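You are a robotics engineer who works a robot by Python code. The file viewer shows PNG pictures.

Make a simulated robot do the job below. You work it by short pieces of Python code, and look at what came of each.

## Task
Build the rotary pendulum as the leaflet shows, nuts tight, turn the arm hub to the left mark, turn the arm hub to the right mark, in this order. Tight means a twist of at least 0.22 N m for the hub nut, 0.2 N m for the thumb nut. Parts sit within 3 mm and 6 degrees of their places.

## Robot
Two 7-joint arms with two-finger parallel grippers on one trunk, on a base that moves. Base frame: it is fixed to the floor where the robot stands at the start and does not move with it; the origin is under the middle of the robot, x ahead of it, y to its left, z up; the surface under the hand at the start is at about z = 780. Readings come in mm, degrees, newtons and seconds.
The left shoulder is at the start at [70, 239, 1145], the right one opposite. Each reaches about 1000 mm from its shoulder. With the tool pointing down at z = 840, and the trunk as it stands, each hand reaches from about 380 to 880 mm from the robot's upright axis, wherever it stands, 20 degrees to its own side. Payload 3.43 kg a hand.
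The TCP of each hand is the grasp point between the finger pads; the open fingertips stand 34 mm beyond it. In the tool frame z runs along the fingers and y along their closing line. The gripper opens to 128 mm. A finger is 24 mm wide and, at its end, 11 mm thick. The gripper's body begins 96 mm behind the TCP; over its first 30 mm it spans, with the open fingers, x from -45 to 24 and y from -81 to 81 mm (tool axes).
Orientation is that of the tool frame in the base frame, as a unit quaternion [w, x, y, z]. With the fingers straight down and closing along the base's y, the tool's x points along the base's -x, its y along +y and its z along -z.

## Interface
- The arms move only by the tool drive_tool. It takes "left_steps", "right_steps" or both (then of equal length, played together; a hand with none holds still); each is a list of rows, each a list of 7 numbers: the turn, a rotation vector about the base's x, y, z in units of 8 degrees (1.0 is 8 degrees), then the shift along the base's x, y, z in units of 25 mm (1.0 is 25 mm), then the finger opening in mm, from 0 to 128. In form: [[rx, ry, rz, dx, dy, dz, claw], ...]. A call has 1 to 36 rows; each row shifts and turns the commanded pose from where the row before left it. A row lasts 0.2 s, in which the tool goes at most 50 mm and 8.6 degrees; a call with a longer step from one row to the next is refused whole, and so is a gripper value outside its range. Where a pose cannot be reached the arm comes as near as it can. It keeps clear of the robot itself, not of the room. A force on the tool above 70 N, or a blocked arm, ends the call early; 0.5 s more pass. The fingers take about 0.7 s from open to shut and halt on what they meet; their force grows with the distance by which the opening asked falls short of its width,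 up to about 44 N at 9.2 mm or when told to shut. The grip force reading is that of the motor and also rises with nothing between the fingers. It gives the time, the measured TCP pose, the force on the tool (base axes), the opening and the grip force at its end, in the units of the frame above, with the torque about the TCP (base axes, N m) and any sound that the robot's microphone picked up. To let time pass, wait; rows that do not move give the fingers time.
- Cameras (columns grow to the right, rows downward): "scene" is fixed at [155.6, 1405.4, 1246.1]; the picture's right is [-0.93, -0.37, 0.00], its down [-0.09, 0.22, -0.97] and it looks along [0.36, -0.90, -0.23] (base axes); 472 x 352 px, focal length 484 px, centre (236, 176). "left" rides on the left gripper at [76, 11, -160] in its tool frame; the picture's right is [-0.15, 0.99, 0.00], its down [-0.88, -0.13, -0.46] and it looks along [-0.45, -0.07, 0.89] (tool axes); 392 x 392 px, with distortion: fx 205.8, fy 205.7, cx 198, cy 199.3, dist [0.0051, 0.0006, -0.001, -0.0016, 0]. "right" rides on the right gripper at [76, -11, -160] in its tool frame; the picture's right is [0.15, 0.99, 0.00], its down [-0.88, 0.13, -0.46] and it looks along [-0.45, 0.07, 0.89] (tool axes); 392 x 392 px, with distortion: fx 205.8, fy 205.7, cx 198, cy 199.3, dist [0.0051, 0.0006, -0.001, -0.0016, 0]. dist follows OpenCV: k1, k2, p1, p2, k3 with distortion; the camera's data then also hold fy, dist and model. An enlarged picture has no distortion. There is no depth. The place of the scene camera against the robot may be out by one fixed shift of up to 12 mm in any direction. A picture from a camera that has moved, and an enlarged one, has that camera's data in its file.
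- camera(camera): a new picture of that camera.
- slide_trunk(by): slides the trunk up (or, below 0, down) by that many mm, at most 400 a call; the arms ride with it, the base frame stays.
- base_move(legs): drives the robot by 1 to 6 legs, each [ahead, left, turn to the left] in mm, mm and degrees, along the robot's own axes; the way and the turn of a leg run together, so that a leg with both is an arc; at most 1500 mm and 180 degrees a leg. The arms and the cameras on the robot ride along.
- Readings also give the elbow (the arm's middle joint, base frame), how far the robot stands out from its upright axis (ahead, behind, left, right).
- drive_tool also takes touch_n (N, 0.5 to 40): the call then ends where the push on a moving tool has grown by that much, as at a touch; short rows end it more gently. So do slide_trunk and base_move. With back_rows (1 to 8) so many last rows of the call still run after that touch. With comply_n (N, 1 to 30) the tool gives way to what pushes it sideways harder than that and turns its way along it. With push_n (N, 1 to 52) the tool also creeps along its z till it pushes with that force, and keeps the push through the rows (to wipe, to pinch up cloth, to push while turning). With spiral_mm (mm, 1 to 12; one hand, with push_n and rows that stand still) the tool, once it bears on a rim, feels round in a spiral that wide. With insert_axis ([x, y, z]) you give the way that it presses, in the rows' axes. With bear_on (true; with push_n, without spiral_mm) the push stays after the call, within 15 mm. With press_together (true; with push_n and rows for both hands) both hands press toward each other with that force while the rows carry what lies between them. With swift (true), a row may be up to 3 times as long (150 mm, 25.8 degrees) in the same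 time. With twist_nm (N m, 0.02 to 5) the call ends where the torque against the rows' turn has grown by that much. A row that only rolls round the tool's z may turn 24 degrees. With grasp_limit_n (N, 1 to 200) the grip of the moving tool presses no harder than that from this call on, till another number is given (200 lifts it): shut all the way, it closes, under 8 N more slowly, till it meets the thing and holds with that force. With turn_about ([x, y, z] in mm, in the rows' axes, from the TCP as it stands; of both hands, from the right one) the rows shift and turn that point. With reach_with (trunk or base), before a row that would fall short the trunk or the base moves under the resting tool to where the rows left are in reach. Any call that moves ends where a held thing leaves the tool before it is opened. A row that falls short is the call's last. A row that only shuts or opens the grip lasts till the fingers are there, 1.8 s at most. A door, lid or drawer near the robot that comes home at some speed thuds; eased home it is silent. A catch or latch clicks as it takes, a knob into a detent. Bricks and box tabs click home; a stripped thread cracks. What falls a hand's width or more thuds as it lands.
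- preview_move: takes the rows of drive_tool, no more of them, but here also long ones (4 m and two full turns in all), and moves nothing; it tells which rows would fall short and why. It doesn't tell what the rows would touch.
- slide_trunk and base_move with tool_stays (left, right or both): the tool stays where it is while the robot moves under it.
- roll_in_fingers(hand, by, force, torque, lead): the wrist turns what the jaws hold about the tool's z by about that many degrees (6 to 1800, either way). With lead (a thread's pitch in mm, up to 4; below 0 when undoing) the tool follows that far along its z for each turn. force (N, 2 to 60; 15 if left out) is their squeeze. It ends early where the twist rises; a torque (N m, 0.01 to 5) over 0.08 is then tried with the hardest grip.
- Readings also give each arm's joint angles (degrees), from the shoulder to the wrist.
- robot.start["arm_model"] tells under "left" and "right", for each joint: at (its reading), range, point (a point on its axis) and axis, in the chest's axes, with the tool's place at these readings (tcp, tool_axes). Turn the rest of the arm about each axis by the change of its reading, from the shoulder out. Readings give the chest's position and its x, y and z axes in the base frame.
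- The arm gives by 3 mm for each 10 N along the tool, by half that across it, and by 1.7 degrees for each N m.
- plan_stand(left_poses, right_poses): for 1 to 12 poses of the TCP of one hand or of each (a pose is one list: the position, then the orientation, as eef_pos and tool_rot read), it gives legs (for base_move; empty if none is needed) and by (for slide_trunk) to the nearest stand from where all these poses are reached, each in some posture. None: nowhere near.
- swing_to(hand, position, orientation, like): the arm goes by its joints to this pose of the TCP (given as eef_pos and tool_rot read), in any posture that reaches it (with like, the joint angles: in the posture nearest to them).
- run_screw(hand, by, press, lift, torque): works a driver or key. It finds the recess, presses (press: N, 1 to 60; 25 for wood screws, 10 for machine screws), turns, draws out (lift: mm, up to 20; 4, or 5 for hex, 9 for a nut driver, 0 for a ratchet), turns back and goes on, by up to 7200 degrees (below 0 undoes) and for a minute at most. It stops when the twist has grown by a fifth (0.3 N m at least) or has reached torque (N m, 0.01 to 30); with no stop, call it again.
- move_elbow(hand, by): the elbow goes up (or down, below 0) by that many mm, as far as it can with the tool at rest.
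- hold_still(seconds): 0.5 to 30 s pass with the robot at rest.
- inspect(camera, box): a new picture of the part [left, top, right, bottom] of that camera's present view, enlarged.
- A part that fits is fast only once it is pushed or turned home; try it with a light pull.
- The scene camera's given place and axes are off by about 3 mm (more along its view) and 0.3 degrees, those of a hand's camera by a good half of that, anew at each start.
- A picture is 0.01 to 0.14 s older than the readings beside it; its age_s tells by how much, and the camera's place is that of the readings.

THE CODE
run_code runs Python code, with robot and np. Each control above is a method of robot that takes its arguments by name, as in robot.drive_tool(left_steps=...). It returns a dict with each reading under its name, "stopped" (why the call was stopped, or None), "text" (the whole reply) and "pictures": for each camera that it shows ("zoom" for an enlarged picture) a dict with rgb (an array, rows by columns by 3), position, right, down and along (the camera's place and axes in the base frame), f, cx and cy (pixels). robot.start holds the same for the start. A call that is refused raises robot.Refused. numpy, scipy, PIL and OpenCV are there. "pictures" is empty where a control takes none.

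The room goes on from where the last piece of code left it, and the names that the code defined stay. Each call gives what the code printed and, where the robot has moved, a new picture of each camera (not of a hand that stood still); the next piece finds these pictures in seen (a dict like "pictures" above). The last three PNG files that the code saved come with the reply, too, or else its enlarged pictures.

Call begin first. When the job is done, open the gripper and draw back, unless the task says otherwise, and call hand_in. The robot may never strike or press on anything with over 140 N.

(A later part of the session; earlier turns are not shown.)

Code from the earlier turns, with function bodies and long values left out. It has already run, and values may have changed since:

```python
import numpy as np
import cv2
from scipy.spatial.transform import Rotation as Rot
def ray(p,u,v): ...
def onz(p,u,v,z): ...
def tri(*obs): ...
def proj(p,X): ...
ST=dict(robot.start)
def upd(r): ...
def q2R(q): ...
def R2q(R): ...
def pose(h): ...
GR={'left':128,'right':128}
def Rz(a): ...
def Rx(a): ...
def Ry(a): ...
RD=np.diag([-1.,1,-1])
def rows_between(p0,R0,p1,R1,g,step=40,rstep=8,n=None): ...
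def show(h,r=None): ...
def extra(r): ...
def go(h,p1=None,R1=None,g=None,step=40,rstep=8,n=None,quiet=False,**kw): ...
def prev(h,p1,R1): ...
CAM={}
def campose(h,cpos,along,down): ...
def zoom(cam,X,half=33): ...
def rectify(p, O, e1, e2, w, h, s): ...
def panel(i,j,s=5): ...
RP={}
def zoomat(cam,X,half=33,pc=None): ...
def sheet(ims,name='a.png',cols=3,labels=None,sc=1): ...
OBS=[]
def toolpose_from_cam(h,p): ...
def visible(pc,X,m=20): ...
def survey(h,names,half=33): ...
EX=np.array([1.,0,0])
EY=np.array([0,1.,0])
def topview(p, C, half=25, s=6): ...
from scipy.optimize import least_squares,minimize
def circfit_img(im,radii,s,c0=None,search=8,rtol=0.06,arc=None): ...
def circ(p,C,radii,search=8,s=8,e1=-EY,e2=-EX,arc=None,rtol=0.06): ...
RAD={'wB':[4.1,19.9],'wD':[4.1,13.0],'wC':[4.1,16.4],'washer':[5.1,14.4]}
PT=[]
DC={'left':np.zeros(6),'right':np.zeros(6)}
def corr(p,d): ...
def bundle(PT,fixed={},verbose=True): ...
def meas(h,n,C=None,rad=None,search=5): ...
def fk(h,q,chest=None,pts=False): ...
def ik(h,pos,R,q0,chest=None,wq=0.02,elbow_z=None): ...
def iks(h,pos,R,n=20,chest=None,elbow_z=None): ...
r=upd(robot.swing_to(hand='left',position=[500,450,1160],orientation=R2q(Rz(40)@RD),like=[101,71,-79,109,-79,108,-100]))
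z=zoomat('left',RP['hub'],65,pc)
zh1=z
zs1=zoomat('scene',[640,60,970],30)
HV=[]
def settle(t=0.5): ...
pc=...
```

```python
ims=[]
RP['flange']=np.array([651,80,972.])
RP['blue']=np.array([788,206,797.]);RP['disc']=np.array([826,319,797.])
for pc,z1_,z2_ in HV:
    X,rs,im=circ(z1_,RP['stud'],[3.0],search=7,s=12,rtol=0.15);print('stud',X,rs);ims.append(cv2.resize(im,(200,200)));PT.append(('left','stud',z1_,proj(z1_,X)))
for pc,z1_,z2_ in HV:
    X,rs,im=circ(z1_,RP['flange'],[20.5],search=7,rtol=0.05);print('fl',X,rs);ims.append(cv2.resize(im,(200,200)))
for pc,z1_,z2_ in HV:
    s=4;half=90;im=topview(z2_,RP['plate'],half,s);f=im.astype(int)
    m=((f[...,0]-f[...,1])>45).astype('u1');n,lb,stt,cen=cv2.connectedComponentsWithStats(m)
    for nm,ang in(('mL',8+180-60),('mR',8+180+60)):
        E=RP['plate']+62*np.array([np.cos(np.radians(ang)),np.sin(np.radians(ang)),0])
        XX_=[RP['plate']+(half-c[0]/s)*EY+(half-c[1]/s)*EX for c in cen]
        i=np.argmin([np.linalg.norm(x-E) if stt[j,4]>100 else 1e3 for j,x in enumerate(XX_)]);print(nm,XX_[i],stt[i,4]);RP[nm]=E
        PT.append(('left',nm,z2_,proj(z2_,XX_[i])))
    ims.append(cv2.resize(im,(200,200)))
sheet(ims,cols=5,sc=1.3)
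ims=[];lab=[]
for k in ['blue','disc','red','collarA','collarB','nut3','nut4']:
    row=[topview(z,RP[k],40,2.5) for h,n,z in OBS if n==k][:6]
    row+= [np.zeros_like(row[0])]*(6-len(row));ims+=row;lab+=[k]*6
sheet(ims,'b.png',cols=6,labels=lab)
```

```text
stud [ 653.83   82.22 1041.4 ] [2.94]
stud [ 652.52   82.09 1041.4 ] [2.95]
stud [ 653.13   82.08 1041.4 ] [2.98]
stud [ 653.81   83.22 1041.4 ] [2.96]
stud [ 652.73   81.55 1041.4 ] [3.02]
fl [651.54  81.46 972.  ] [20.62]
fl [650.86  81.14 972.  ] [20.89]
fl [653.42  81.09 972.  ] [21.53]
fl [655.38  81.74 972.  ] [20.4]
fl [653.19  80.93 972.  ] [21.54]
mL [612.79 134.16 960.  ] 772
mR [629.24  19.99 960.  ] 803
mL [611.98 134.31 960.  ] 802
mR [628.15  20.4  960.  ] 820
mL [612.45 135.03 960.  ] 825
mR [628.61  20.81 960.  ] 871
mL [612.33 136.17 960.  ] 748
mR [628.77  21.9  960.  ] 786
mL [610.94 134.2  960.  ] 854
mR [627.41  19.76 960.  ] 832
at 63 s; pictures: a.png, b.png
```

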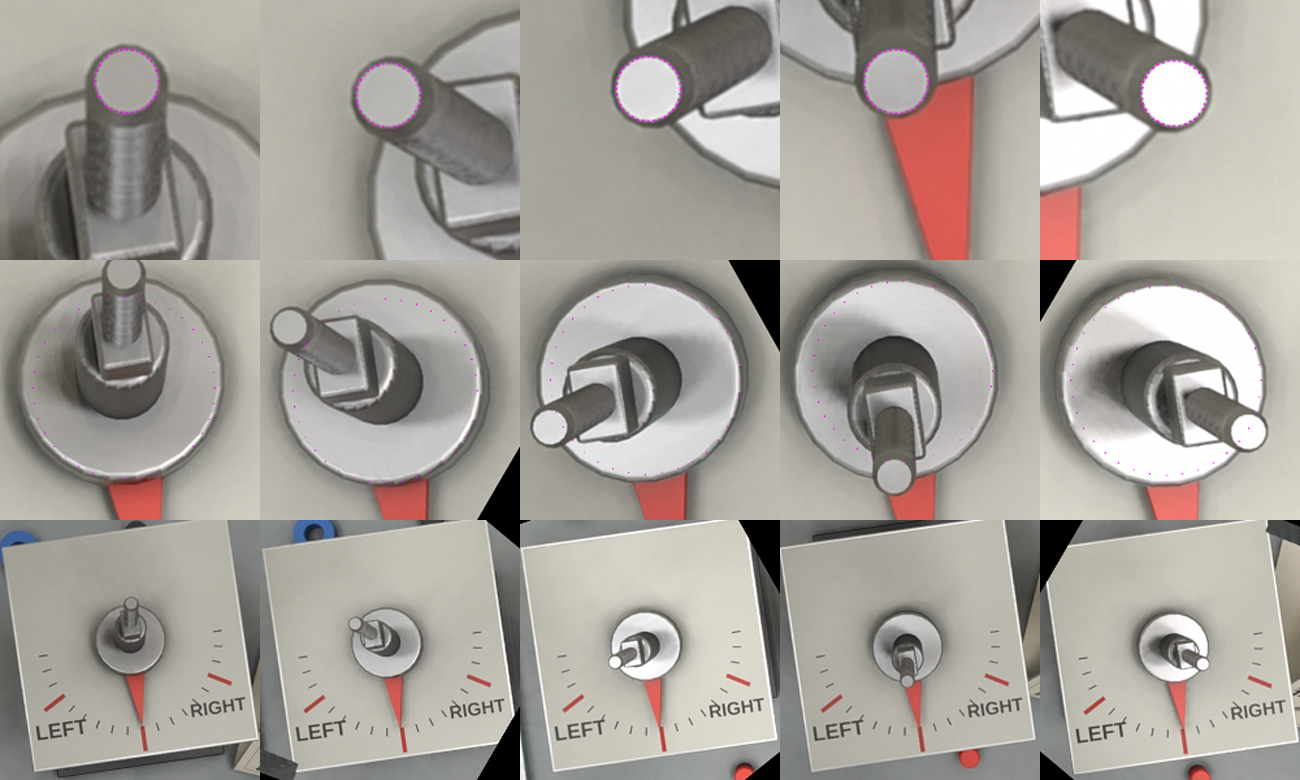

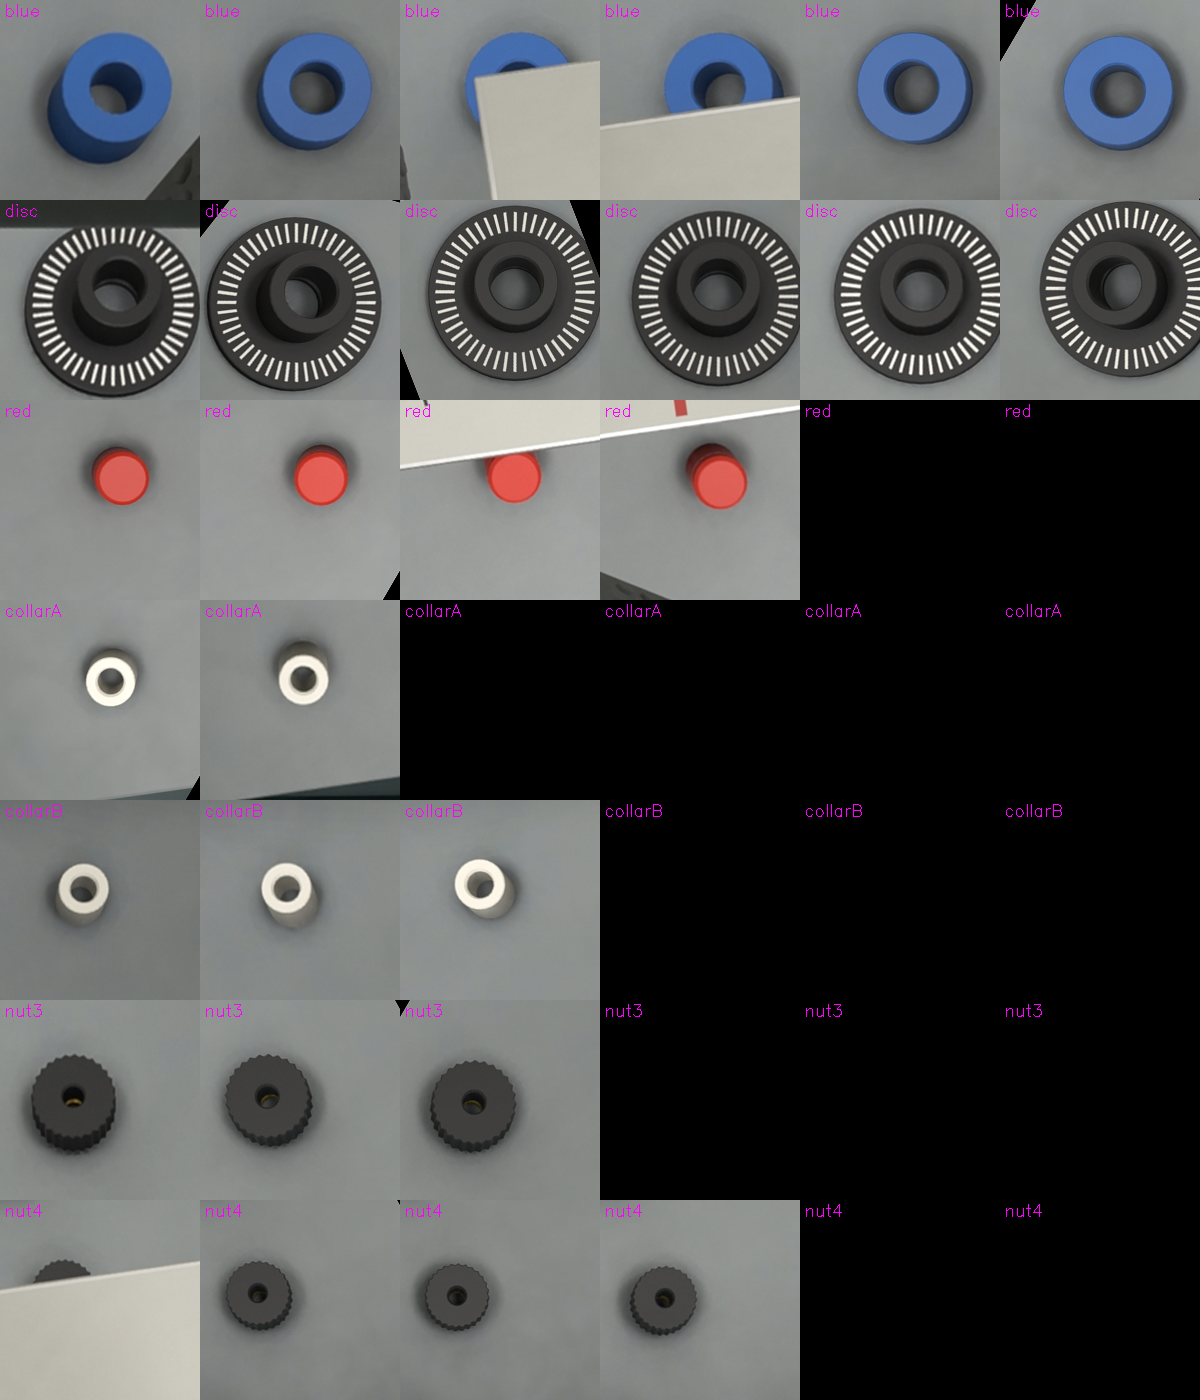

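```python
RAD.update({'blue':[10.6,21.7],'disc':[10.4,16.3],'red':[9.0],'collarA':[5.3,9.8],'collarB':[5.3,9.8],'nut3':[4.7,16.6],'nut4':[3.8,12.7],'nut2':[3.8,12.7],'nut1':[3.8,12.7]})
for k,dd in {'blue':(4,-6),'disc':(6,-7),'red':(9,-8),'collarA':(8,-3),'collarB':(5,6),'nut3':(0,11),'nut4':(1,16),'nut2':(5,0),'nut1':(5,0)}.items(): RP[k]=RP[k]+np.array([*dd,0])
RP['flange']=np.array([653,82,971.])
PT=[t for t in PT if t[1] in('sensor','stud','mL','mR')]
ims=[];lab=[];cnt={}
for h,n,z in OBS:
    if n in RAD:
        cnt[n]=cnt.get(n,-1)+1
        if (n,cnt[n]) in(('blue',2),('blue',3),('nut4',0),('red',2)):continue
        X,rs,im=circ(z,RP[n],RAD[n],search=7);PT.append((h,n,z,proj(z,X)));ims.append(cv2.resize(im,(150,150)));lab.append(n)
sheet(ims,cols=10,labels=lab)
def bundle2(PT,verbose=True):
    ns=sorted({n for h,n,z,uv in PT});vs=sorted({tuple(np.round(z['position']/3)) for h,n,z,uv in PT})
    # merge near views
    keys=[]
    def vid(z):
        for i,k in enumerate(keys):
            if np.linalg.norm(k-z['position'])<1.0:return i
        keys.append(z['position']);return len(keys)-1
    vi=[vid(z) for h,n,z,uv in PT];N=len(ns);V=len(keys)
    def res(v):
        d={'left':v[:6],'right':v[6:12]};out=[];pv=v[12+3*N:].reshape(-1,6)
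        for (h,n,z,uv),i in zip(PT,vi):
            X=v[12+3*ns.index(n):15+3*ns.index(n)];dd=d[h]+pv[i]
            Rc=np.array([z['right'],z['down'],z['along']])
            c=Rc@(X-z['position'])-dd[:3];c=c-np.cross(np.radians(dd[3:]),c)
            out+=[(c[0]-(uv[0]-z['cx'])/z['f']*c[2])/0.15,(c[1]-(uv[1]-z['cy'])/z['f']*c[2])/0.15]
        for h in d: out+=list(d[h][:3]/1.5)+list(d[h][3:]/0.15)
        return np.concatenate([out,(pv/np.array([.5,.5,.5,.07,.07,.07])).ravel()])
    v0=np.concatenate([np.zeros(12)]+[RP[n] for n in ns]+[np.zeros(6*V)])
    s=least_squares(res,v0,loss='soft_l1',f_scale=2,max_nfev=25)
    sd=np.sqrt(np.diag(np.linalg.inv(s.jac.T@s.jac)))
    e=res(s.x)[:2*len(PT)].reshape(-1,2)*0.15
    if verbose:
        print('left',s.x[:6],sd[:6]);print('right',s.x[6:12],sd[6:12]);print('rms',np.sqrt((e**2).mean()),'max',np.abs(e).max(),'views',V,s.x[12+3*N:].reshape(-1,6).std(0))
        for i,n in enumerate(ns):print(n,s.x[12+3*i:15+3*i],sd[12+3*i:15+3*i])
    return {'left':s.x[:6],'right':s.x[6:12]},{n:s.x[12+3*i:15+3*i] for i,n in enumerate(ns)},e
d,XX,e=bundle2(PT)
print([(t[1],ee) for t,ee in zip(PT,e) if np.abs(ee).max()>0.5])
```

```text
code24:33: RuntimeWarning: invalid value encountered in sqrt
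  sd=np.sqrt(np.diag(np.linalg.inv(s.jac.T@s.jac)))
left [-0.39  0.08 -1.2   0.02  0.19  0.1 ] [0.23 0.83 1.47 0.06 0.04 0.07]
right [ 0.  0. -0.  0.  0. -0.] [1.5  1.5  1.5  0.15 0.15 0.15]
rms 0.16353708788552937 max 0.8582025963622328 views 13 [0.25 0.54 0.43 0.05 0.05 0.05]
blue [792.53 200.47 796.31] [0.35 0.36 1.76]
collarA [409.15  70.9  797.83] [1.19 0.49 2.78]
collarB [890.78 227.99 791.62] [0.52 0.45 1.88]
disc [832.2  312.3  796.34] [0.37 0.36 1.75]
mL [611.54 135.07 960.46] [0.32 0.32 1.89]
mR [627.91  19.96 960.42] [0.38 0.41 1.93]
nut1 [426.61 370.7  797.52] [nan nan nan]
nut2 [561.5  381.44 797.16] [0.28 0.29 1.75]
nut3 [877.12  97.45 793.53] [0.68 0.47 2.14]
nut4 [813.05  75.13 794.39] [0.53 0.43 2.22]
red [493.33  17.53 800.68] [0.7  0.51 2.46]
sensor [592.81 493.69 815.46] [0.3  0.3  1.75]
stud [ 652.74   82.49 1041.16] [0.29 0.27 1.82]
wB [696.93 574.6  794.46] [0.37 0.43 1.82]
wC [758.9  408.37 794.93] [0.3  0.29 1.74]
wD [603.67 578.52 795.58] [0.39 0.45 1.89]
washer [721.01 500.1  790.75] [0.33 0.32 1.77]
[('mR', array([-0.86,  0.04])), ('mR', array([-0.45, -0.64])), ('mR', array([ 0.16, -0.56])), ('mR', array([ 0.66, -0.01])), ('mR', array([0.45, 0.65]))]
at 63 s; pictures: a.png
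```

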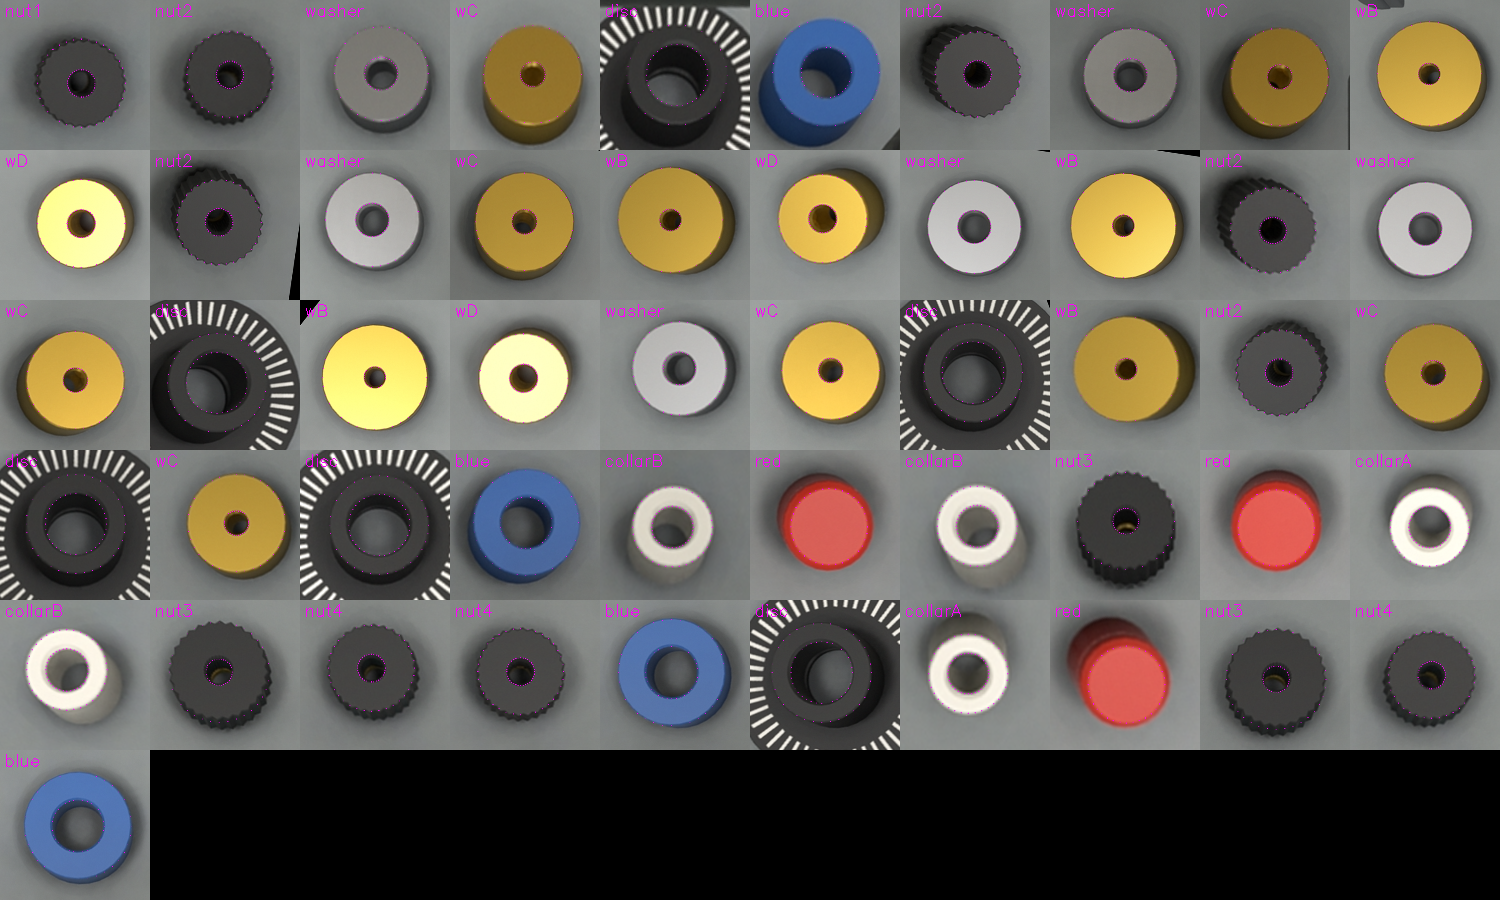

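```python
DC['left']=d['left'].copy()
for n in XX: RP[n]=XX[n].copy()
LOG={'left':[],'right':[]}
def cam(h):
    pc=robot.camera(camera=h)['pictures'][h]
    if h!='scene':
        p,R=pose(h);LOG[h].append(np.concatenate([R.T@(pc['position']-p),R.T@pc['along'],R.T@pc['right']]))
    return pc
go('left',[640,300,1110],Rz(8)@RD,quiet=True);cam('left')
go('left',[660,420,870],Rz(8)@RD,g=0);cam('left')
go('left',[660,420,830],quiet=True);settle();pc=cam('left')
zf=zoomat('left',pose('left')[0]-[0,0,25],33,pc)
r=go('left',[660,420,808],step=2,touch_n=4)
r=settle();show('left');cam('left')
go('left',[660,420,860]);cam('left')
sheet([zf],sc=2)
```

```text
left t 66.3 pos [ 646.9  208.2 1108.3] z [-0.01 -0.01 -1.  ] y [ 0.7   0.72 -0.01] F [-0.4, 0.5, -0.9] T [-0.03, -0.01, -0.01] w 0.0 gf 30.5 stop None
  >> left hand out of reach, approached as far as the arm can: row 1 (row 1: joint 3, 7 at its end (1 is at the shoulder); short by 32.0 mm and 5.0 degrees) | left joints allow a turn about the tool's z of: [360.0, 0.0]
left t 72.7 pos [658.8 419.1 813.9] z [-0.01 -0.01 -1.  ] y [ 0.7   0.72 -0.01] F [0.1, 0.9, 1.1] T [0.02, 0.01, 0.01] w 0.0 gf 31.0 stop stopped in row 12 (left hand): the force on the tool changed by as much as was asked; the commanded pose now lies on the row's line, as far along as the tool got
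  >> left joints allow a turn about the tool's z of: [330.0, -10.0] | stopped in row 12 (left hand): the force on the tool changed by as much as was asked; the commanded pose now lies on the row's line, as far along as the tool got
left t 73.2 pos [658.6 419.4 814. ] z [-0.01 -0.01 -1.  ] y [ 0.7   0.72 -0.01] F [0.1, -0.3, 0.5] T [0.01, 0.0, 0.01] w 0.0 gf 30.8 stop None
left t 74.1 pos [659.  420.7 860.5] z [-0.01 -0.01 -1.  ] y [ 0.7   0.72 -0.01] F [-0.6, 0.6, 0.0] T [-0.01, 0.02, 0.02] w 0.0 gf 30.6 stop None
  >> left joints allow a turn about the tool's z of: [330.0, -10.0]
at 74 s; pictures: scene, left, a.png
```

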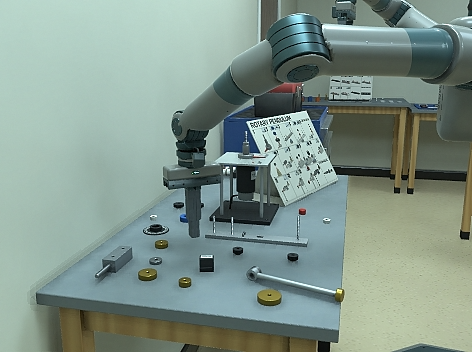

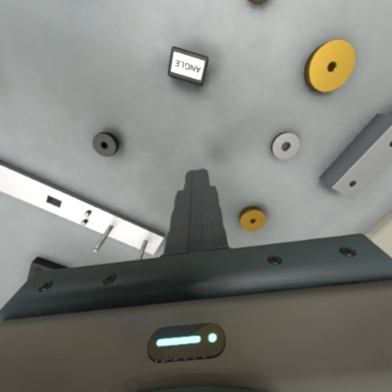

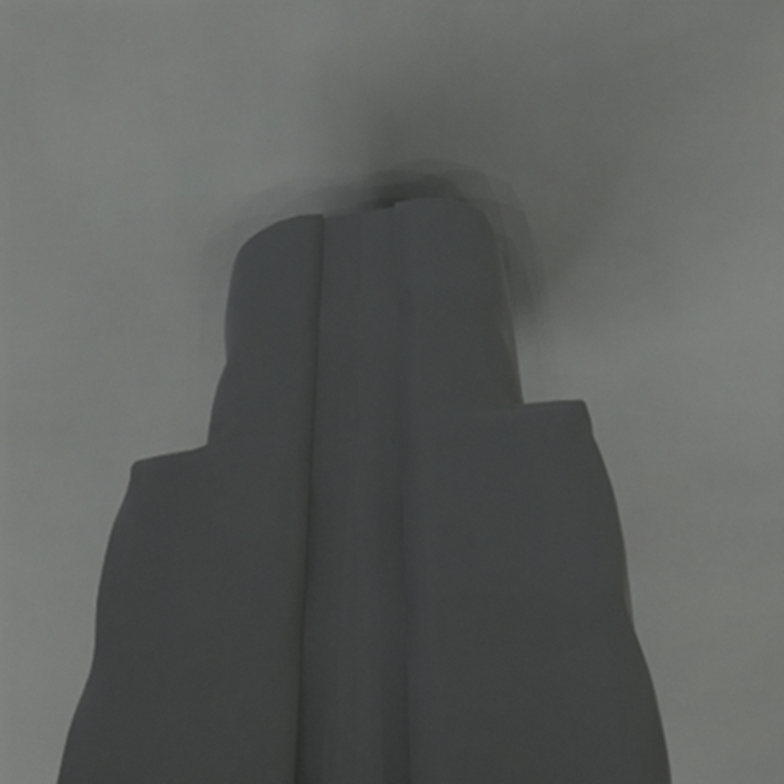

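```python
print(np.array(LOG['left']).mean(0).round(4).tolist(),np.array(LOG['left']).std(0).round(4).tolist())
MOUNT={}
for h,sg in(('left',1),('right',-1)):
    pos=np.array([76,11.25*sg,-160.]);al=np.array([-0.4503,-0.0667*sg,0.8904]);al/=np.linalg.norm(al)
    rt=np.array([-0.1465*sg,0.9892,0]);rt-=al*(rt@al);rt/=np.linalg.norm(rt);dn=np.cross(al,rt)
    CAM[h]=(pos,np.array([rt,dn,al]).T)
def mount(h):
    pos,Rc=CAM[h];d=DC[h]
    return pos+Rc@d[:3],Rc@Rot.from_rotvec(d[3:],degrees=True).as_matrix()
def intool(h,p):
    q=dict(p);pos,Rc=mount(h);q['position']=pos;q['right'],q['down'],q['along']=Rc.T;return q
def est(h,p):
    # fused tool pose from the TCP reading and the picture's camera pose
    p1,R1=pose(h);p2,R2=toolpose_from_cam(h,p)
    R=Rot.from_matrix([R1,R2]).mean().as_matrix()
    return (p1+p['position']-R@CAM[h][0])/2,R
def inworld(h,p,T=None):
    t,R=T if T is not None else est(h,p)
    q=dict(p);pos,Rc=mount(h);q['position']=t+R@pos;q['right'],q['down'],q['along']=(R@Rc).T;q['T']=(t,R);return q
q=intool('left',zf)
for X in([12,0,34],[12,0,0],[12,11,34],[12,-11,34],[12,0,-20]):print(X,proj(q,X)*2)
class Fault(Exception):pass
def yaw_of(R): return np.degrees(np.arctan2(-R[1,0],-R[0,0]))
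def go(h,p1=None,R1=None,g=None,step=40,rstep=8,n=None,quiet=False,ok=False,T0=None,**kw):
    p0,R0=T0 if T0 is not None else pose(h)
    if p1 is None:p1=p0
    if R1 is None:R1=R0
    p1=np.array(p1,float)
    if g is not None: GR[h]=g
    rv=Rot.from_matrix(R1@R0.T).as_rotvec(degrees=True)
    if R0[2,2]<-0.95 and R1[2,2]<-0.95 and abs(rv[2])>20:
        # choose the way round by the range of joint 7
        j7=ST[h+'_joint angles'][6];sg=1 if h=='left' else -1
        bear=lambda p:np.degrees(np.arctan2(p[1]-239*sg,p[0]-70-ST['robot x, y, heading'][0]))
        j=j7+sg*(rv[2]-(bear(p1)-bear(p0)))
        if abs(j)>168:
            a=np.linalg.norm(rv);j2=j-np.sign(j)*360
            if abs(j2)<abs(j):
                Rm=Rz(-np.sign(rv[2])*(360-abs(rv[2]))/2)@R0
                r1=rows_between(p0,R0,(p0+p1)/2,Rm,GR[h],step,rstep)+rows_between((p0+p1)/2,Rm,p1,R1,GR[h],step,rstep)
                return play(h,r1,quiet,ok,**kw)
    return play(h,rows_between(p0,R0,p1,R1,GR[h],step,rstep,n),quiet,ok,**kw)
def play(h,rows,quiet=False,ok=False,**kw):
    while rows:
        r=upd(robot.drive_tool(**{h+'_steps':rows[:36]},**kw)); rows=rows[36:]
        if r['stopped'] or 'out of reach' in r['text']:
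            if not ok:
                show(h);extra(r);print(ST[h+'_joint angles']);raise Fault('move did not finish')
            break
    if not quiet: show(h);extra(r)
    return r
def rel(h,d=(0,0,0),rv=(0,0,0),g=None,step=40,rstep=8,n=None,quiet=False,ok=False,tail=0,**kw):
    if g is not None: GR[h]=g
    d=np.array(d,float);rv=np.array(rv,float)
    if n is None:n=max(1,int(np.ceil(np.linalg.norm(d)/step)),int(np.ceil(np.linalg.norm(rv)/rstep)))
    return play(h,[list(map(float,list(rv/n/8)+list(d/n/25)+[GR[h]]))]*n+[[0,0,0,0,0,0,GR[h]]]*tail,quiet,ok,**kw)
def extra(r):
    known=('time:','left_','right_','trunk travel','robot x','stands out','chest ','left joints allow','right joints allow')
    t=[l for l in r['text'].split('\n') if not l.startswith(known) and l.strip() and l!=r['stopped']]
    if t: print('  >>',' | '.join(t))
print(ST['left_joint angles'],ST['left_elbow'])
```

```text
[76.8706, 11.3866, -159.5197, -0.4506, -0.0668, 0.8902, -0.1451, 0.9894, 0.0008] [0.8936, 0.5243, 0.6047, 0.0011, 0.0015, 0.0005, 0.002, 0.0003, 0.0015]
[12, 0, 34] [354.87 195.59]
[12, 0, 0] [352.31 349.75]
[12, 11, 34] [485.85 176.81]
[12, -11, 34] [224.8  214.24]
[12, 0, -20] [350.33 468.49]
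[96.8, 47.0, -126.5, 79.7, -77.7, 59.9, 163.5] [379.5, 534.4, 1262.0]
at 74 s; pictures: none, as the robot has not moved
```

```python
go('left',[600,420,1000],Rz(300)@RD,g=70,quiet=True)
go('left',[600,420,1000],Rz(180)@RD,quiet=True)
go('left',[600,420,1000],Rz(60)@RD);print(ST['left_joint angles'])
go('right',[260,-480,1100],Rz(40)@RD)
go('right',[240,-480,950],Rz(55)@Ry(-15)@RD);print(ST['right_joint angles'])
pc=cam('right');sheet([pc],sc=2.5)
```

```text
left t 82.3 pos [ 600.9  419.7 1002.4] z [-0.01 -0.   -1.  ] y [-0.87  0.5   0.01] F [-0.2, 0.0, 0.1] T [0.0, 0.0, 0.01] w 69.8 gf 0.0 stop None
[106.4, 58.6, -114.7, 97.4, -82.8, 78.6, -83.5]
right t 94.0 pos [ 259.2 -480.7 1100. ] z [-0. -0. -1.] y [-0.65  0.77  0.  ] F [-0.1, -0.5, -0.5] T [0.01, 0.0, -0.01] w 128.1 gf 0.0 stop None
right t 95.5 pos [ 239.2 -480.1  948.6] z [ 0.15  0.21 -0.97] y [-0.81  0.58  0.  ] F [0.8, -0.9, -0.5] T [-0.02, 0.0, -0.03] w 128.1 gf 0.1 stop None
[51.4, 118.6, -83.7, 141.4, -92.0, 45.5, 146.4]
at 95 s; pictures: scene, right, left, a.png
```

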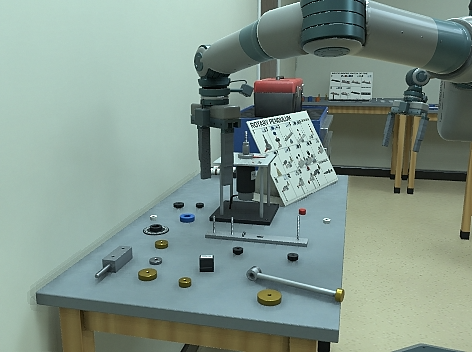

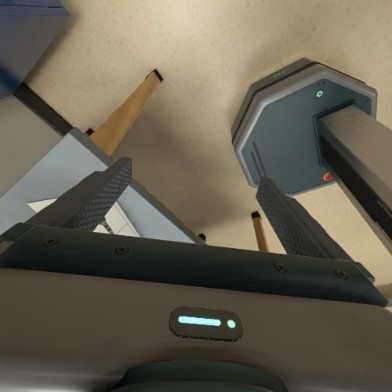

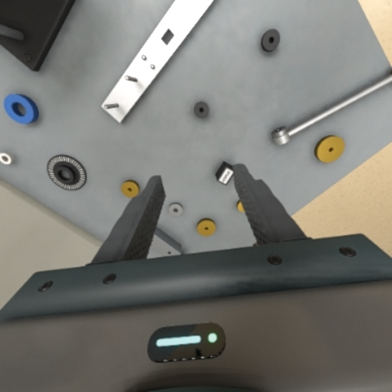

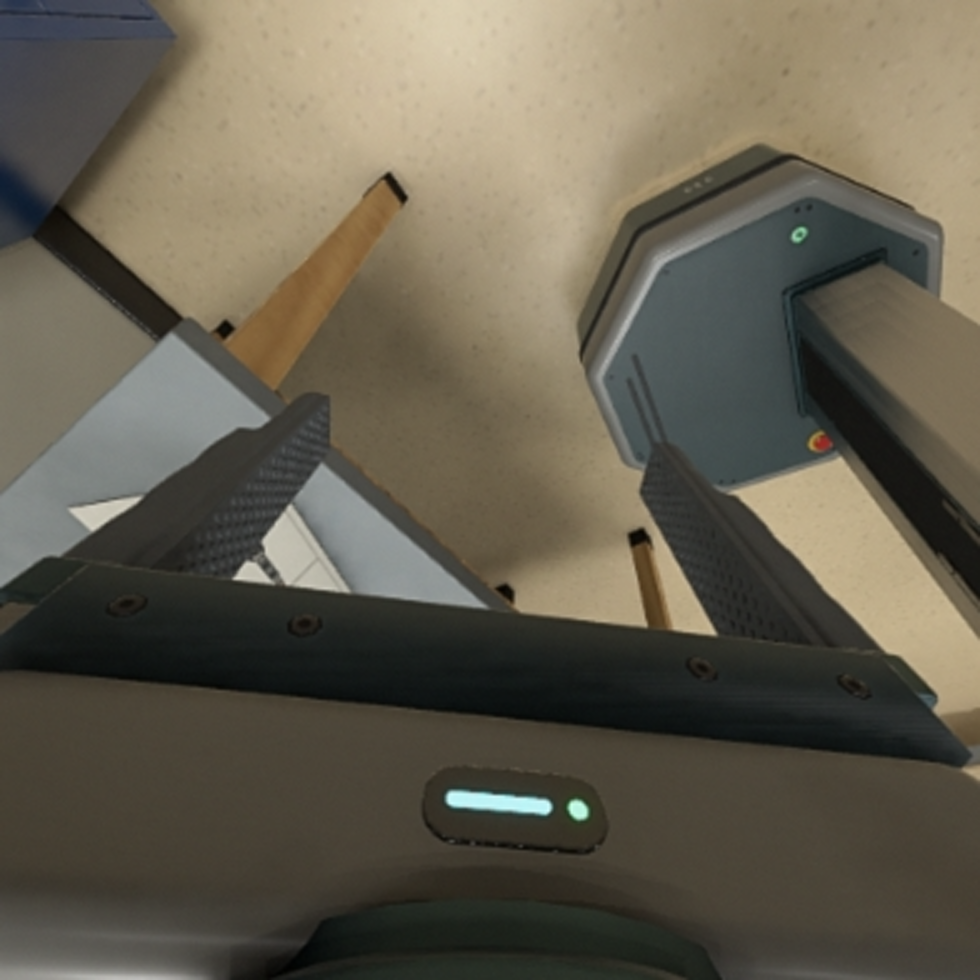

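```python
go('right',[260,-480,1150],Rz(55)@RD,quiet=True)
go('right',[300,-470,1200],Rz(180)@RD,quiet=True);print(ST['right_joint angles'])
go('right',[340,-440,1200],Rz(310)@RD);print(ST['right_joint angles'])
r=upd(robot.base_move(legs=[[120,0,0]]));print(r['text'])
```

```text
[36.1, 109.4, -10.5, 132.4, -59.9, 98.1, 36.5]
right t 104.9 pos [ 340.5 -438.4 1201. ] z [-0. -0. -1.] y [ 0.77  0.64 -0.  ] F [0.1, -0.2, 0.6] T [0.0, 0.02, 0.0] w 128.1 gf 0.0 stop None
[8.2, 104.4, 18.7, 131.3, -61.2, 99.8, -84.8]
time: 106.6
left_eef_pos: [722.7, 419.9, 1000.7]
left_tool_rot: [-0.004, -0.503, 0.864, 0.003]
left_wrist_force: [0.3, -0.2, -0.3]
left_torque: [0.03, 0.01, 0.01]
left_gripper_width: 69.8
left_finger_force: 0.0
left_joint angles: [106.5, 58.4, -115.0, 97.2, -82.5, 78.6, -83.4]
left_elbow: [432.2, 585.9, 1303.0]
right_eef_pos: [462.1, -438.5, 1201.3]
right_tool_rot: [0.0, 0.424, 0.906, -0.001]
right_wrist_force: [0.0, -0.1, -0.1]
right_torque: [0.01, -0.02, -0.02]
right_gripper_width: 128.1
right_finger_force: 0.0
right_joint angles: [8.2, 104.4, 18.7, 131.2, -61.3, 99.7, -84.8]
right_elbow: [205.2, -652.6, 1364.3]
trunk travel left (down, up): [-725.0, 215.0]
robot x, y, heading: [117.0, 2.3, 0.3]
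stands out: [672.0, 299.0, 671.0, 735.0]
chest position: [125.8, -0.0, 1244.2]
chest axes: [[1.0, 0.0, -0.0041], [0.0, 1.0, 0.0001], [0.0041, -0.0001, 1.0]]
at 107 s; pictures: scene, right, left
```

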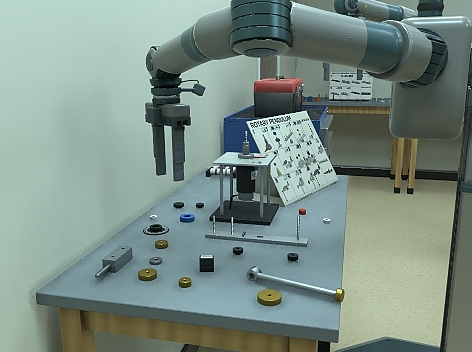

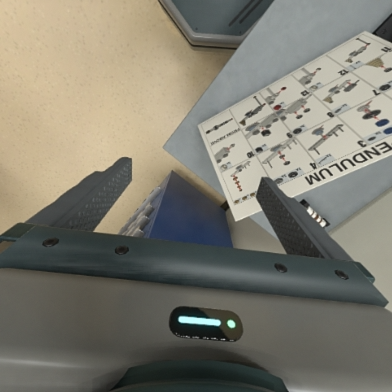

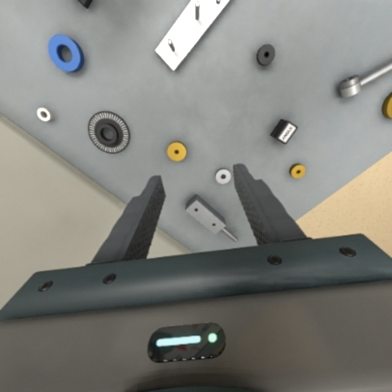

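```python
def look(h,X,half=33,wait=0.5):
    if wait: settle(wait)
    pc=cam(h);T=est(h,pc)
    z=zoomat(h,X,half,pc)
    return inworld(h,z,T)
def RY(a): return Rz(a)@RD
go('left',[800,330,940],RY(8),g=60,quiet=True)
go('left',[832,312,860],RY(8))
z=look('left',RP['disc'],45)
X,rs,im=circ(z,RP['disc'],RAD['disc'],search=4);print(X,rs,z['T'][0])
ims=[z['rgb'],im]
for zz in(782,783,784,785,786):
    X2,rs2,im2=circ(z,[X[0],X[1],zz],[33.6],search=4,arc=(150,390));print(X2,rs2)
ims.append(im2)
sheet([cv2.resize(i,(500,500)) for i in ims])
```

```text
left t 110.3 pos [830.9 311.9 859.7] z [-0. -0. -1.] y [-0.13  0.99 -0.  ] F [-0.3, -0.4, -0.3] T [0.01, 0.0, -0.01] w 59.6 gf 0.1 stop None
[831.85 312.07 796.34] [10.34 16.78] [830.78 311.5  858.83]
[833.81 310.53 782.  ] [34.89]
[833.48 310.53 783.  ] [34.74]
[833.28 309.54 784.  ] [33.62]
[832.76 310.51 785.  ] [34.45]
[832.08 309.74 786.  ] [33.69]
at 111 s; pictures: scene, left, a.png
```

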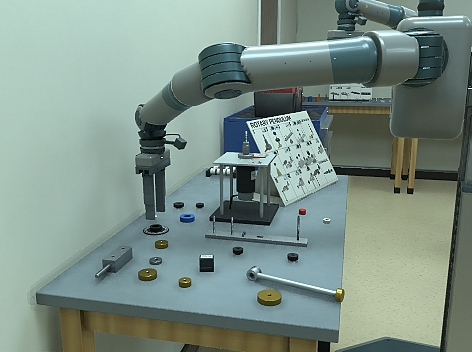

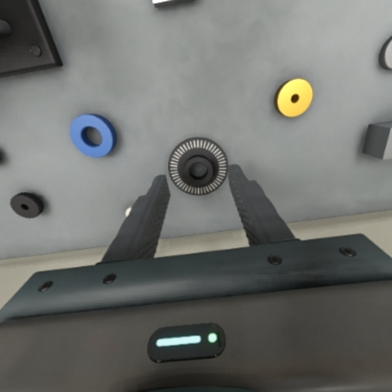

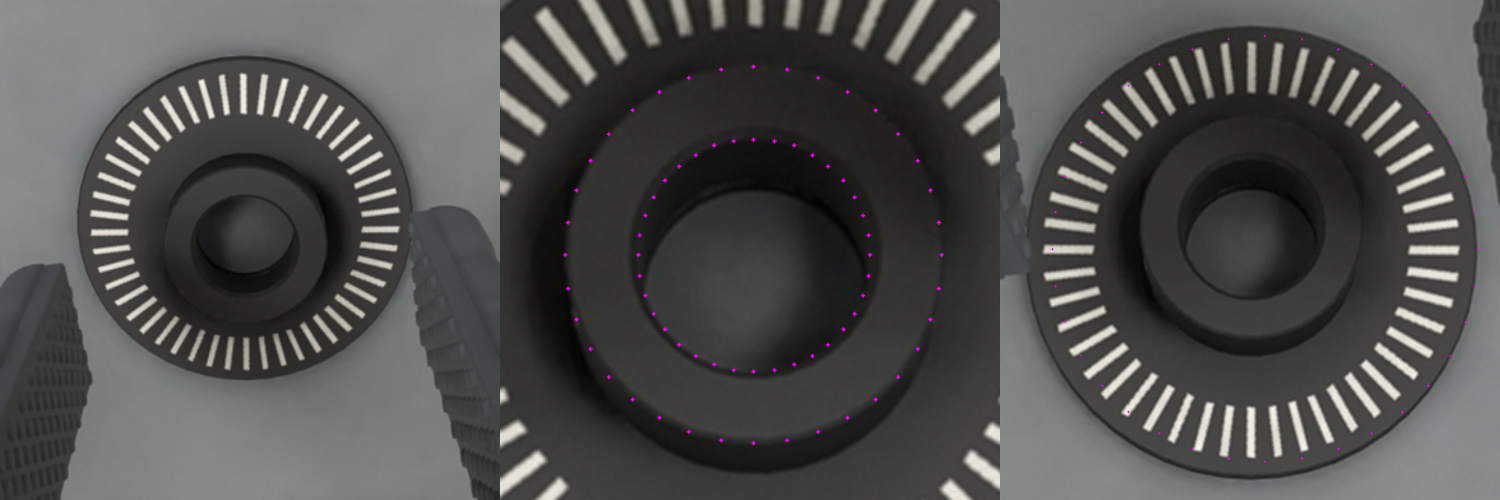

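```python
def tickring(z,C,s=6,half=42):
    im=topview(z,C,half,s);g=im.mean(-1)
    m=(g>0.5*(np.percentile(g,99)+np.percentile(g,55))).astype('u1');n,lb,stt,cen=cv2.connectedComponentsWithStats(m)
    P=np.array([[C[0]+half-c[1]/s,C[1]+half-c[0]/s] for c,a in zip(cen,stt[:,4]) if 6*s*s<a<16*s*s])
    P=P[abs(np.linalg.norm(P-np.array(C)[:2],axis=1)-28.5)<5]
    f=least_squares(lambda v:np.linalg.norm(P-v[:2],axis=1)-v[2],[C[0],C[1],28.5],loss='soft_l1',f_scale=0.2)
    return f.x,len(P),np.abs(f.fun).mean()
RAD['disc']=[11.0,16.6]
X,rs,im=circ(z,RP['disc'],RAD['disc'],search=4,rtol=0.02);print(X,rs)
for zz in(782,784,786):print(zz,tickring(z,[X[0],X[1],zz]))
t,R=z['T']
go('left',[X[0],X[1],830],RY(8),T0=z['T'],g=50)
z=look('left',RP['disc'],45)
X,rs,im=circ(z,RP['disc'],RAD['disc'],search=4,rtol=0.02);print(X,rs,z['T'][0])
for zz in(782,784,786):print(zz,tickring(z,[X[0],X[1],zz]))
sheet([cv2.resize(i,(500,500)) for i in (z['rgb'],im)])
```

```text
[832.1  311.97 796.34] [11.2  16.67]
782 (array([833.42, 311.96,  29.55]), 41, np.float64(0.06404683437905685))
784 (array([832.74, 311.97,  29.3 ]), 41, np.float64(0.065593713473437))
786 (array([832.08, 311.96,  29.06]), 41, np.float64(0.06989762751532018))
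left t 111.7 pos [832.9 311.5 831. ] z [ 0.  0. -1.] y [-0.13  0.99  0.  ] F [0.2, -0.2, 0.1] T [0.03, -0.04, 0.0] w 50.1 gf 0.0 stop None
[833.9  309.84 796.34] [10.87 16.77] [832.68 312.06 830.13]
Traceback (most recent call last):
  File "code30", line 16, in <module>
    for zz in(782,784,786):print(zz,tickring(z,[X[0],X[1],zz]))
                                    ~~~~~~~~^^^^^^^^^^^^^^^^^^
  File "code30", line 6, in tickring
    P=P[abs(np.linalg.norm(P-np.array(C)[:2],axis=1)-28.5)<5]
                           ~^~~~~~~~~~~~~~~~
ValueError: operands could not be broadcast together with shapes (0,) (2,)
at 112 s; pictures: scene, left, 256_zoom.png
```

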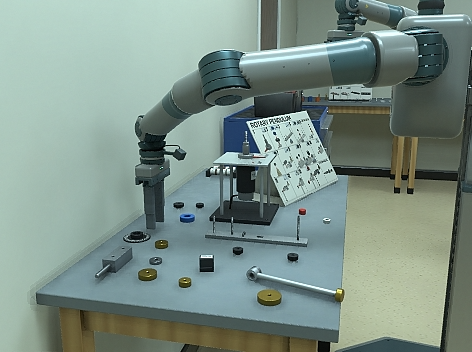

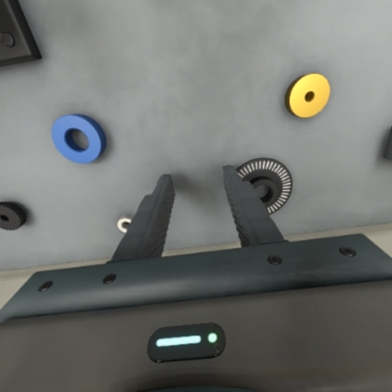

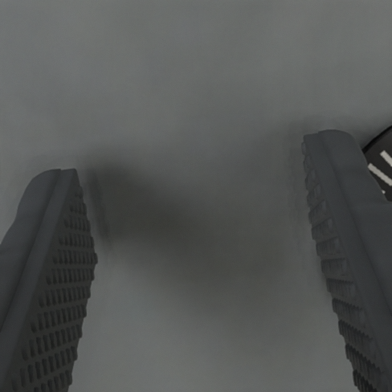

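```python
print(ST['text'])
pl=seen['left'];print(onz(pl,262,188,796))
rel('left',[0,0,70],step=20)
pc=cam('left');settle()
Xd=onz(pl,262,188,796.3)
go('left',[Xd[0],Xd[1],900],RY(8),step=20,g=60)
z=look('left',Xd,45)
X,rs,im=circ(z,Xd,RAD['disc'],search=10,rtol=0.02);print(X,rs,z['T'][0])
for zz in(784,786):print(zz,tickring(z,[X[0],X[1],zz]))
ims=[z['rgb'],im]
for n in('blue','wC'):
    z2=look('left',RP[n],33,0);X2,rs,im=circ(z2,RP[n],RAD[n],search=8);print(n,X2,RP[n])
zs=zoomat('scene',X,30);ims.append(zs['rgb'])
sheet([cv2.resize(i,None,fx=500/i.shape[0],fy=500/i.shape[0]) for i in ims])
```

```text
time: 112.3
left_eef_pos: [833.1, 311.5, 830.7]
left_tool_rot: [0.0, -0.067, 0.998, 0.0]
left_wrist_force: [0.8, 0.4, -0.2]
left_mean force: [0.21, 0.02, 0.27]
left_torque: [0.02, -0.01, -0.01]
left_gripper_width: 50.1
left_finger_force: 0.1
left_joint angles: [85.2, 34.6, -112.0, 69.1, -84.7, 65.3, -138.2]
left_elbow: [559.3, 457.5, 1204.7]
right_eef_pos: [459.9, -439.3, 1201.2]
right_tool_rot: [0.0, 0.424, 0.906, 0.001]
right_wrist_force: [0.6, 0.6, 0.2]
right_mean force: [0.11, -0.35, -0.19]
right_torque: [0.04, 0.0, -0.05]
right_gripper_width: 128.1
right_finger_force: 0.0
right_joint angles: [8.4, 103.8, 18.4, 131.7, -61.7, 99.8, -84.5]
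right_elbow: [205.2, -653.1, 1365.4]
trunk travel left (down, up): [-725.0, 215.0]
robot x, y, heading: [116.9, 2.3, 0.3]
stands out: [771.0, 299.0, 541.0, 737.0]
chest position: [123.0, -0.5, 1248.0]
chest axes: [[1.0, 0.0, -0.0033], [0.0, 1.0, 0.0007], [0.0033, -0.0007, 1.0]]
[842.03 378.31 796.  ]
left t 113.6 pos [832.3 312.2 900.6] z [ 0.  0. -1.] y [-0.13  0.99  0.  ] F [0.3, -0.4, -0.5] T [-0.02, 0.0, -0.01] w 50.1 gf 0.0 stop None
left t 116.1 pos [842.8 377.4 899.5] z [-0. -0. -1.] y [-0.14  0.99  0.  ] F [0.6, 0.2, 1.2] T [0.02, -0.03, 0.01] w 59.9 gf 0.1 stop None
[851.   379.25 796.3 ] [11.18 16.53] [843.1  377.51 899.97]
784 (array([851.64, 379.26,  29.2 ]), 45, np.float64(0.057006976225543106))
786 (array([851.03, 379.26,  28.99]), 45, np.float64(0.04736920876935397))
blue [793.44 200.66 796.31] [792.53 200.47 796.31]
wC [759.55 408.01 794.93] [758.9  408.37 794.93]
at 117 s; pictures: scene, left
```

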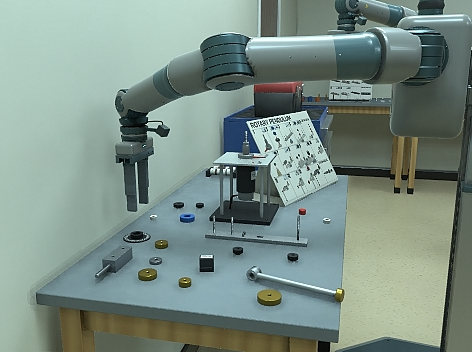

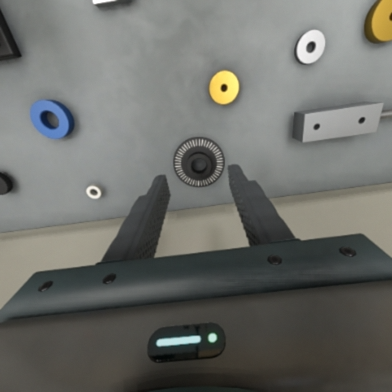

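```python
RP['disc']=X.copy()
go('left',[X[0],X[1],850],RY(8),T0=z['T'],step=12,g=56)
z=look('left',RP['disc'],45)
X,rs,im=circ(z,RP['disc'],RAD['disc'],search=5,rtol=0.02);print(X,rs,z['T'][0],tickring(z,[X[0],X[1],786]))
if np.linalg.norm(X-RP['disc'])<3:
    go('left',[X[0],X[1],821.8],RY(8),T0=z['T'],step=4,touch_n=4)
    z=look('left',RP['disc'],45)
    X,rs,im=circ(z,RP['disc'],RAD['disc'],search=5,rtol=0.02);print(X,rs,z['T'][0])
sheet([cv2.resize(i,(500,500)) for i in (z['rgb'],im)],'d1.png')
```

```text
left t 118.1 pos [851.6 378.4 850.3] z [ 0.  0. -1.] y [-0.14  0.99  0.  ] F [0.6, -0.3, -0.1] T [-0.01, -0.01, -0.01] w 56.3 gf 0.1 stop None
[851.23 379.1  796.3 ] [11.25 16.78] [850.68 378.8  849.78] (array([851.21, 379.07,  29.07]), 41, np.float64(0.07832998156636883))
left t 120.4 pos [849.7 379.4 822.1] z [-0.    0.01 -1.  ] y [-0.13  0.99  0.01] F [0.3, -0.5, 0.2] T [-0.05, 0.02, 0.01] w 56.3 gf 0.0 stop None
[850.73 379.94 796.3 ] [11.22 16.8 ] [850.27 379.65 821.73]
at 121 s; pictures: scene, left, d1.png
```

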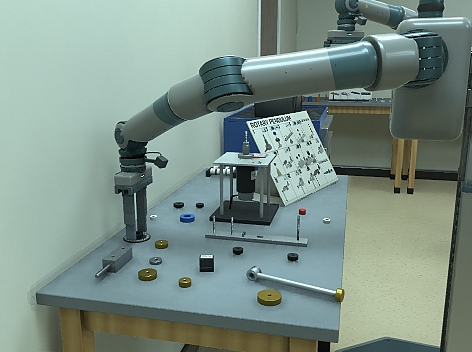

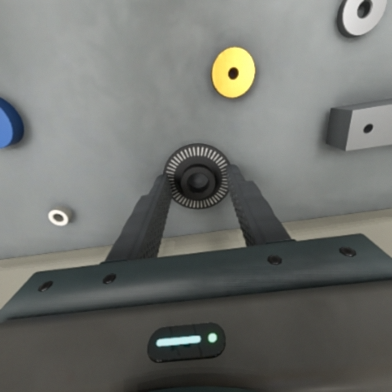

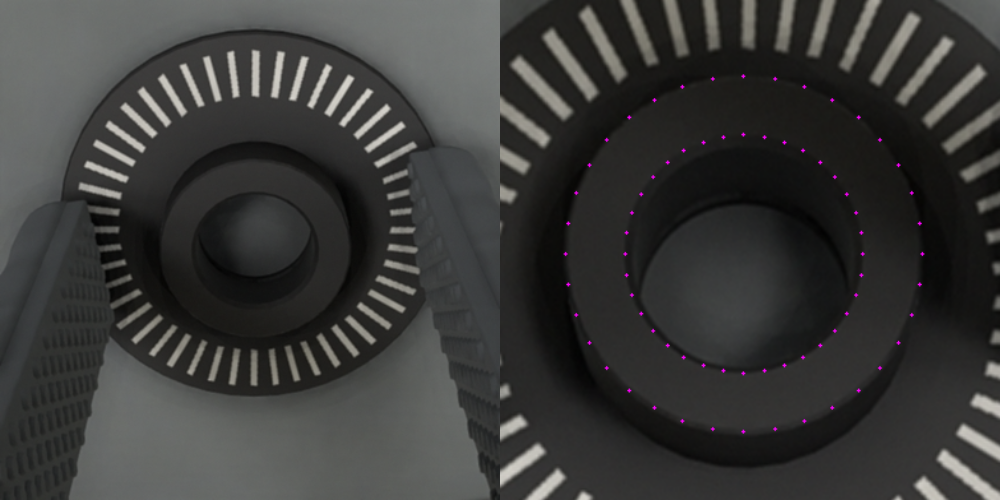

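```python
_sheet=sheet;NIM=[0]
def sheet(ims,name=None,cols=3,labels=None,sc=1,hgt=None):
    NIM[0]+=1
    ims=[np.array(i['rgb'] if isinstance(i,dict) else i) for i in ims]
    if hgt: ims=[cv2.resize(i,None,fx=hgt/i.shape[0],fy=hgt/i.shape[0],interpolation=cv2.INTER_CUBIC) for i in ims]
    _sheet(ims,'s%03d.png'%NIM[0],cols,labels,sc)
def grip(h,force=20,w=0):
    return rel(h,g=w,grasp_limit_n=force,tail=1)
def held(h,ztop,radii,half=33,search=4,rtol=0.03,c=(0,0),arc=None):
    pc=cam(h);X=np.array([c[0],c[1],ztop]);t,R=pose(h)
    z=zoomat(h,t+R@X,half,pc);q=intool(h,z)
    X,rs,im=circ(q,X,radii,search=search,e1=-EY,e2=EX,rtol=rtol,arc=arc)
    return X,rs,im,q
zt=z['T'][0][2]-796.3
grip('left',20)
X,rs,im0,q=held('left',zt,RAD['disc'],45);print(X,rs)
rel('left',[0,0,40],step=10);settle();show('left')
Hd,rs,im,q=held('left',zt,RAD['disc'],45);print(Hd,rs)
sheet([q,im0,im],hgt=450)
```

```text
left t 122.7 pos [849.7 379.2 822.5] z [-0. -0. -1.] y [-0.13  0.99  0.  ] F [-0.2, 0.5, 1.0] T [-0.03, -0.01, 0.0] w 33.0 gf 17.8 stop None
[-0.08  0.37 25.43] [11.2  16.87]
left t 123.9 pos [849.8 379.  863. ] z [-0.  0. -1.] y [-0.13  0.99  0.  ] F [0.2, 0.0, 0.2] T [0.01, 0.04, 0.03] w 33.0 gf 16.9 stop None
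left t 124.4 pos [850.2 378.8 863. ] z [-0. -0. -1.] y [-0.13  0.99  0.  ] F [0.0, -0.4, -0.1] T [0.01, 0.0, -0.02] w 33.0 gf 17.1 stop None
[-0.4   0.27 25.43] [10.87 16.64]
at 124 s; pictures: scene, left, s001.png
```

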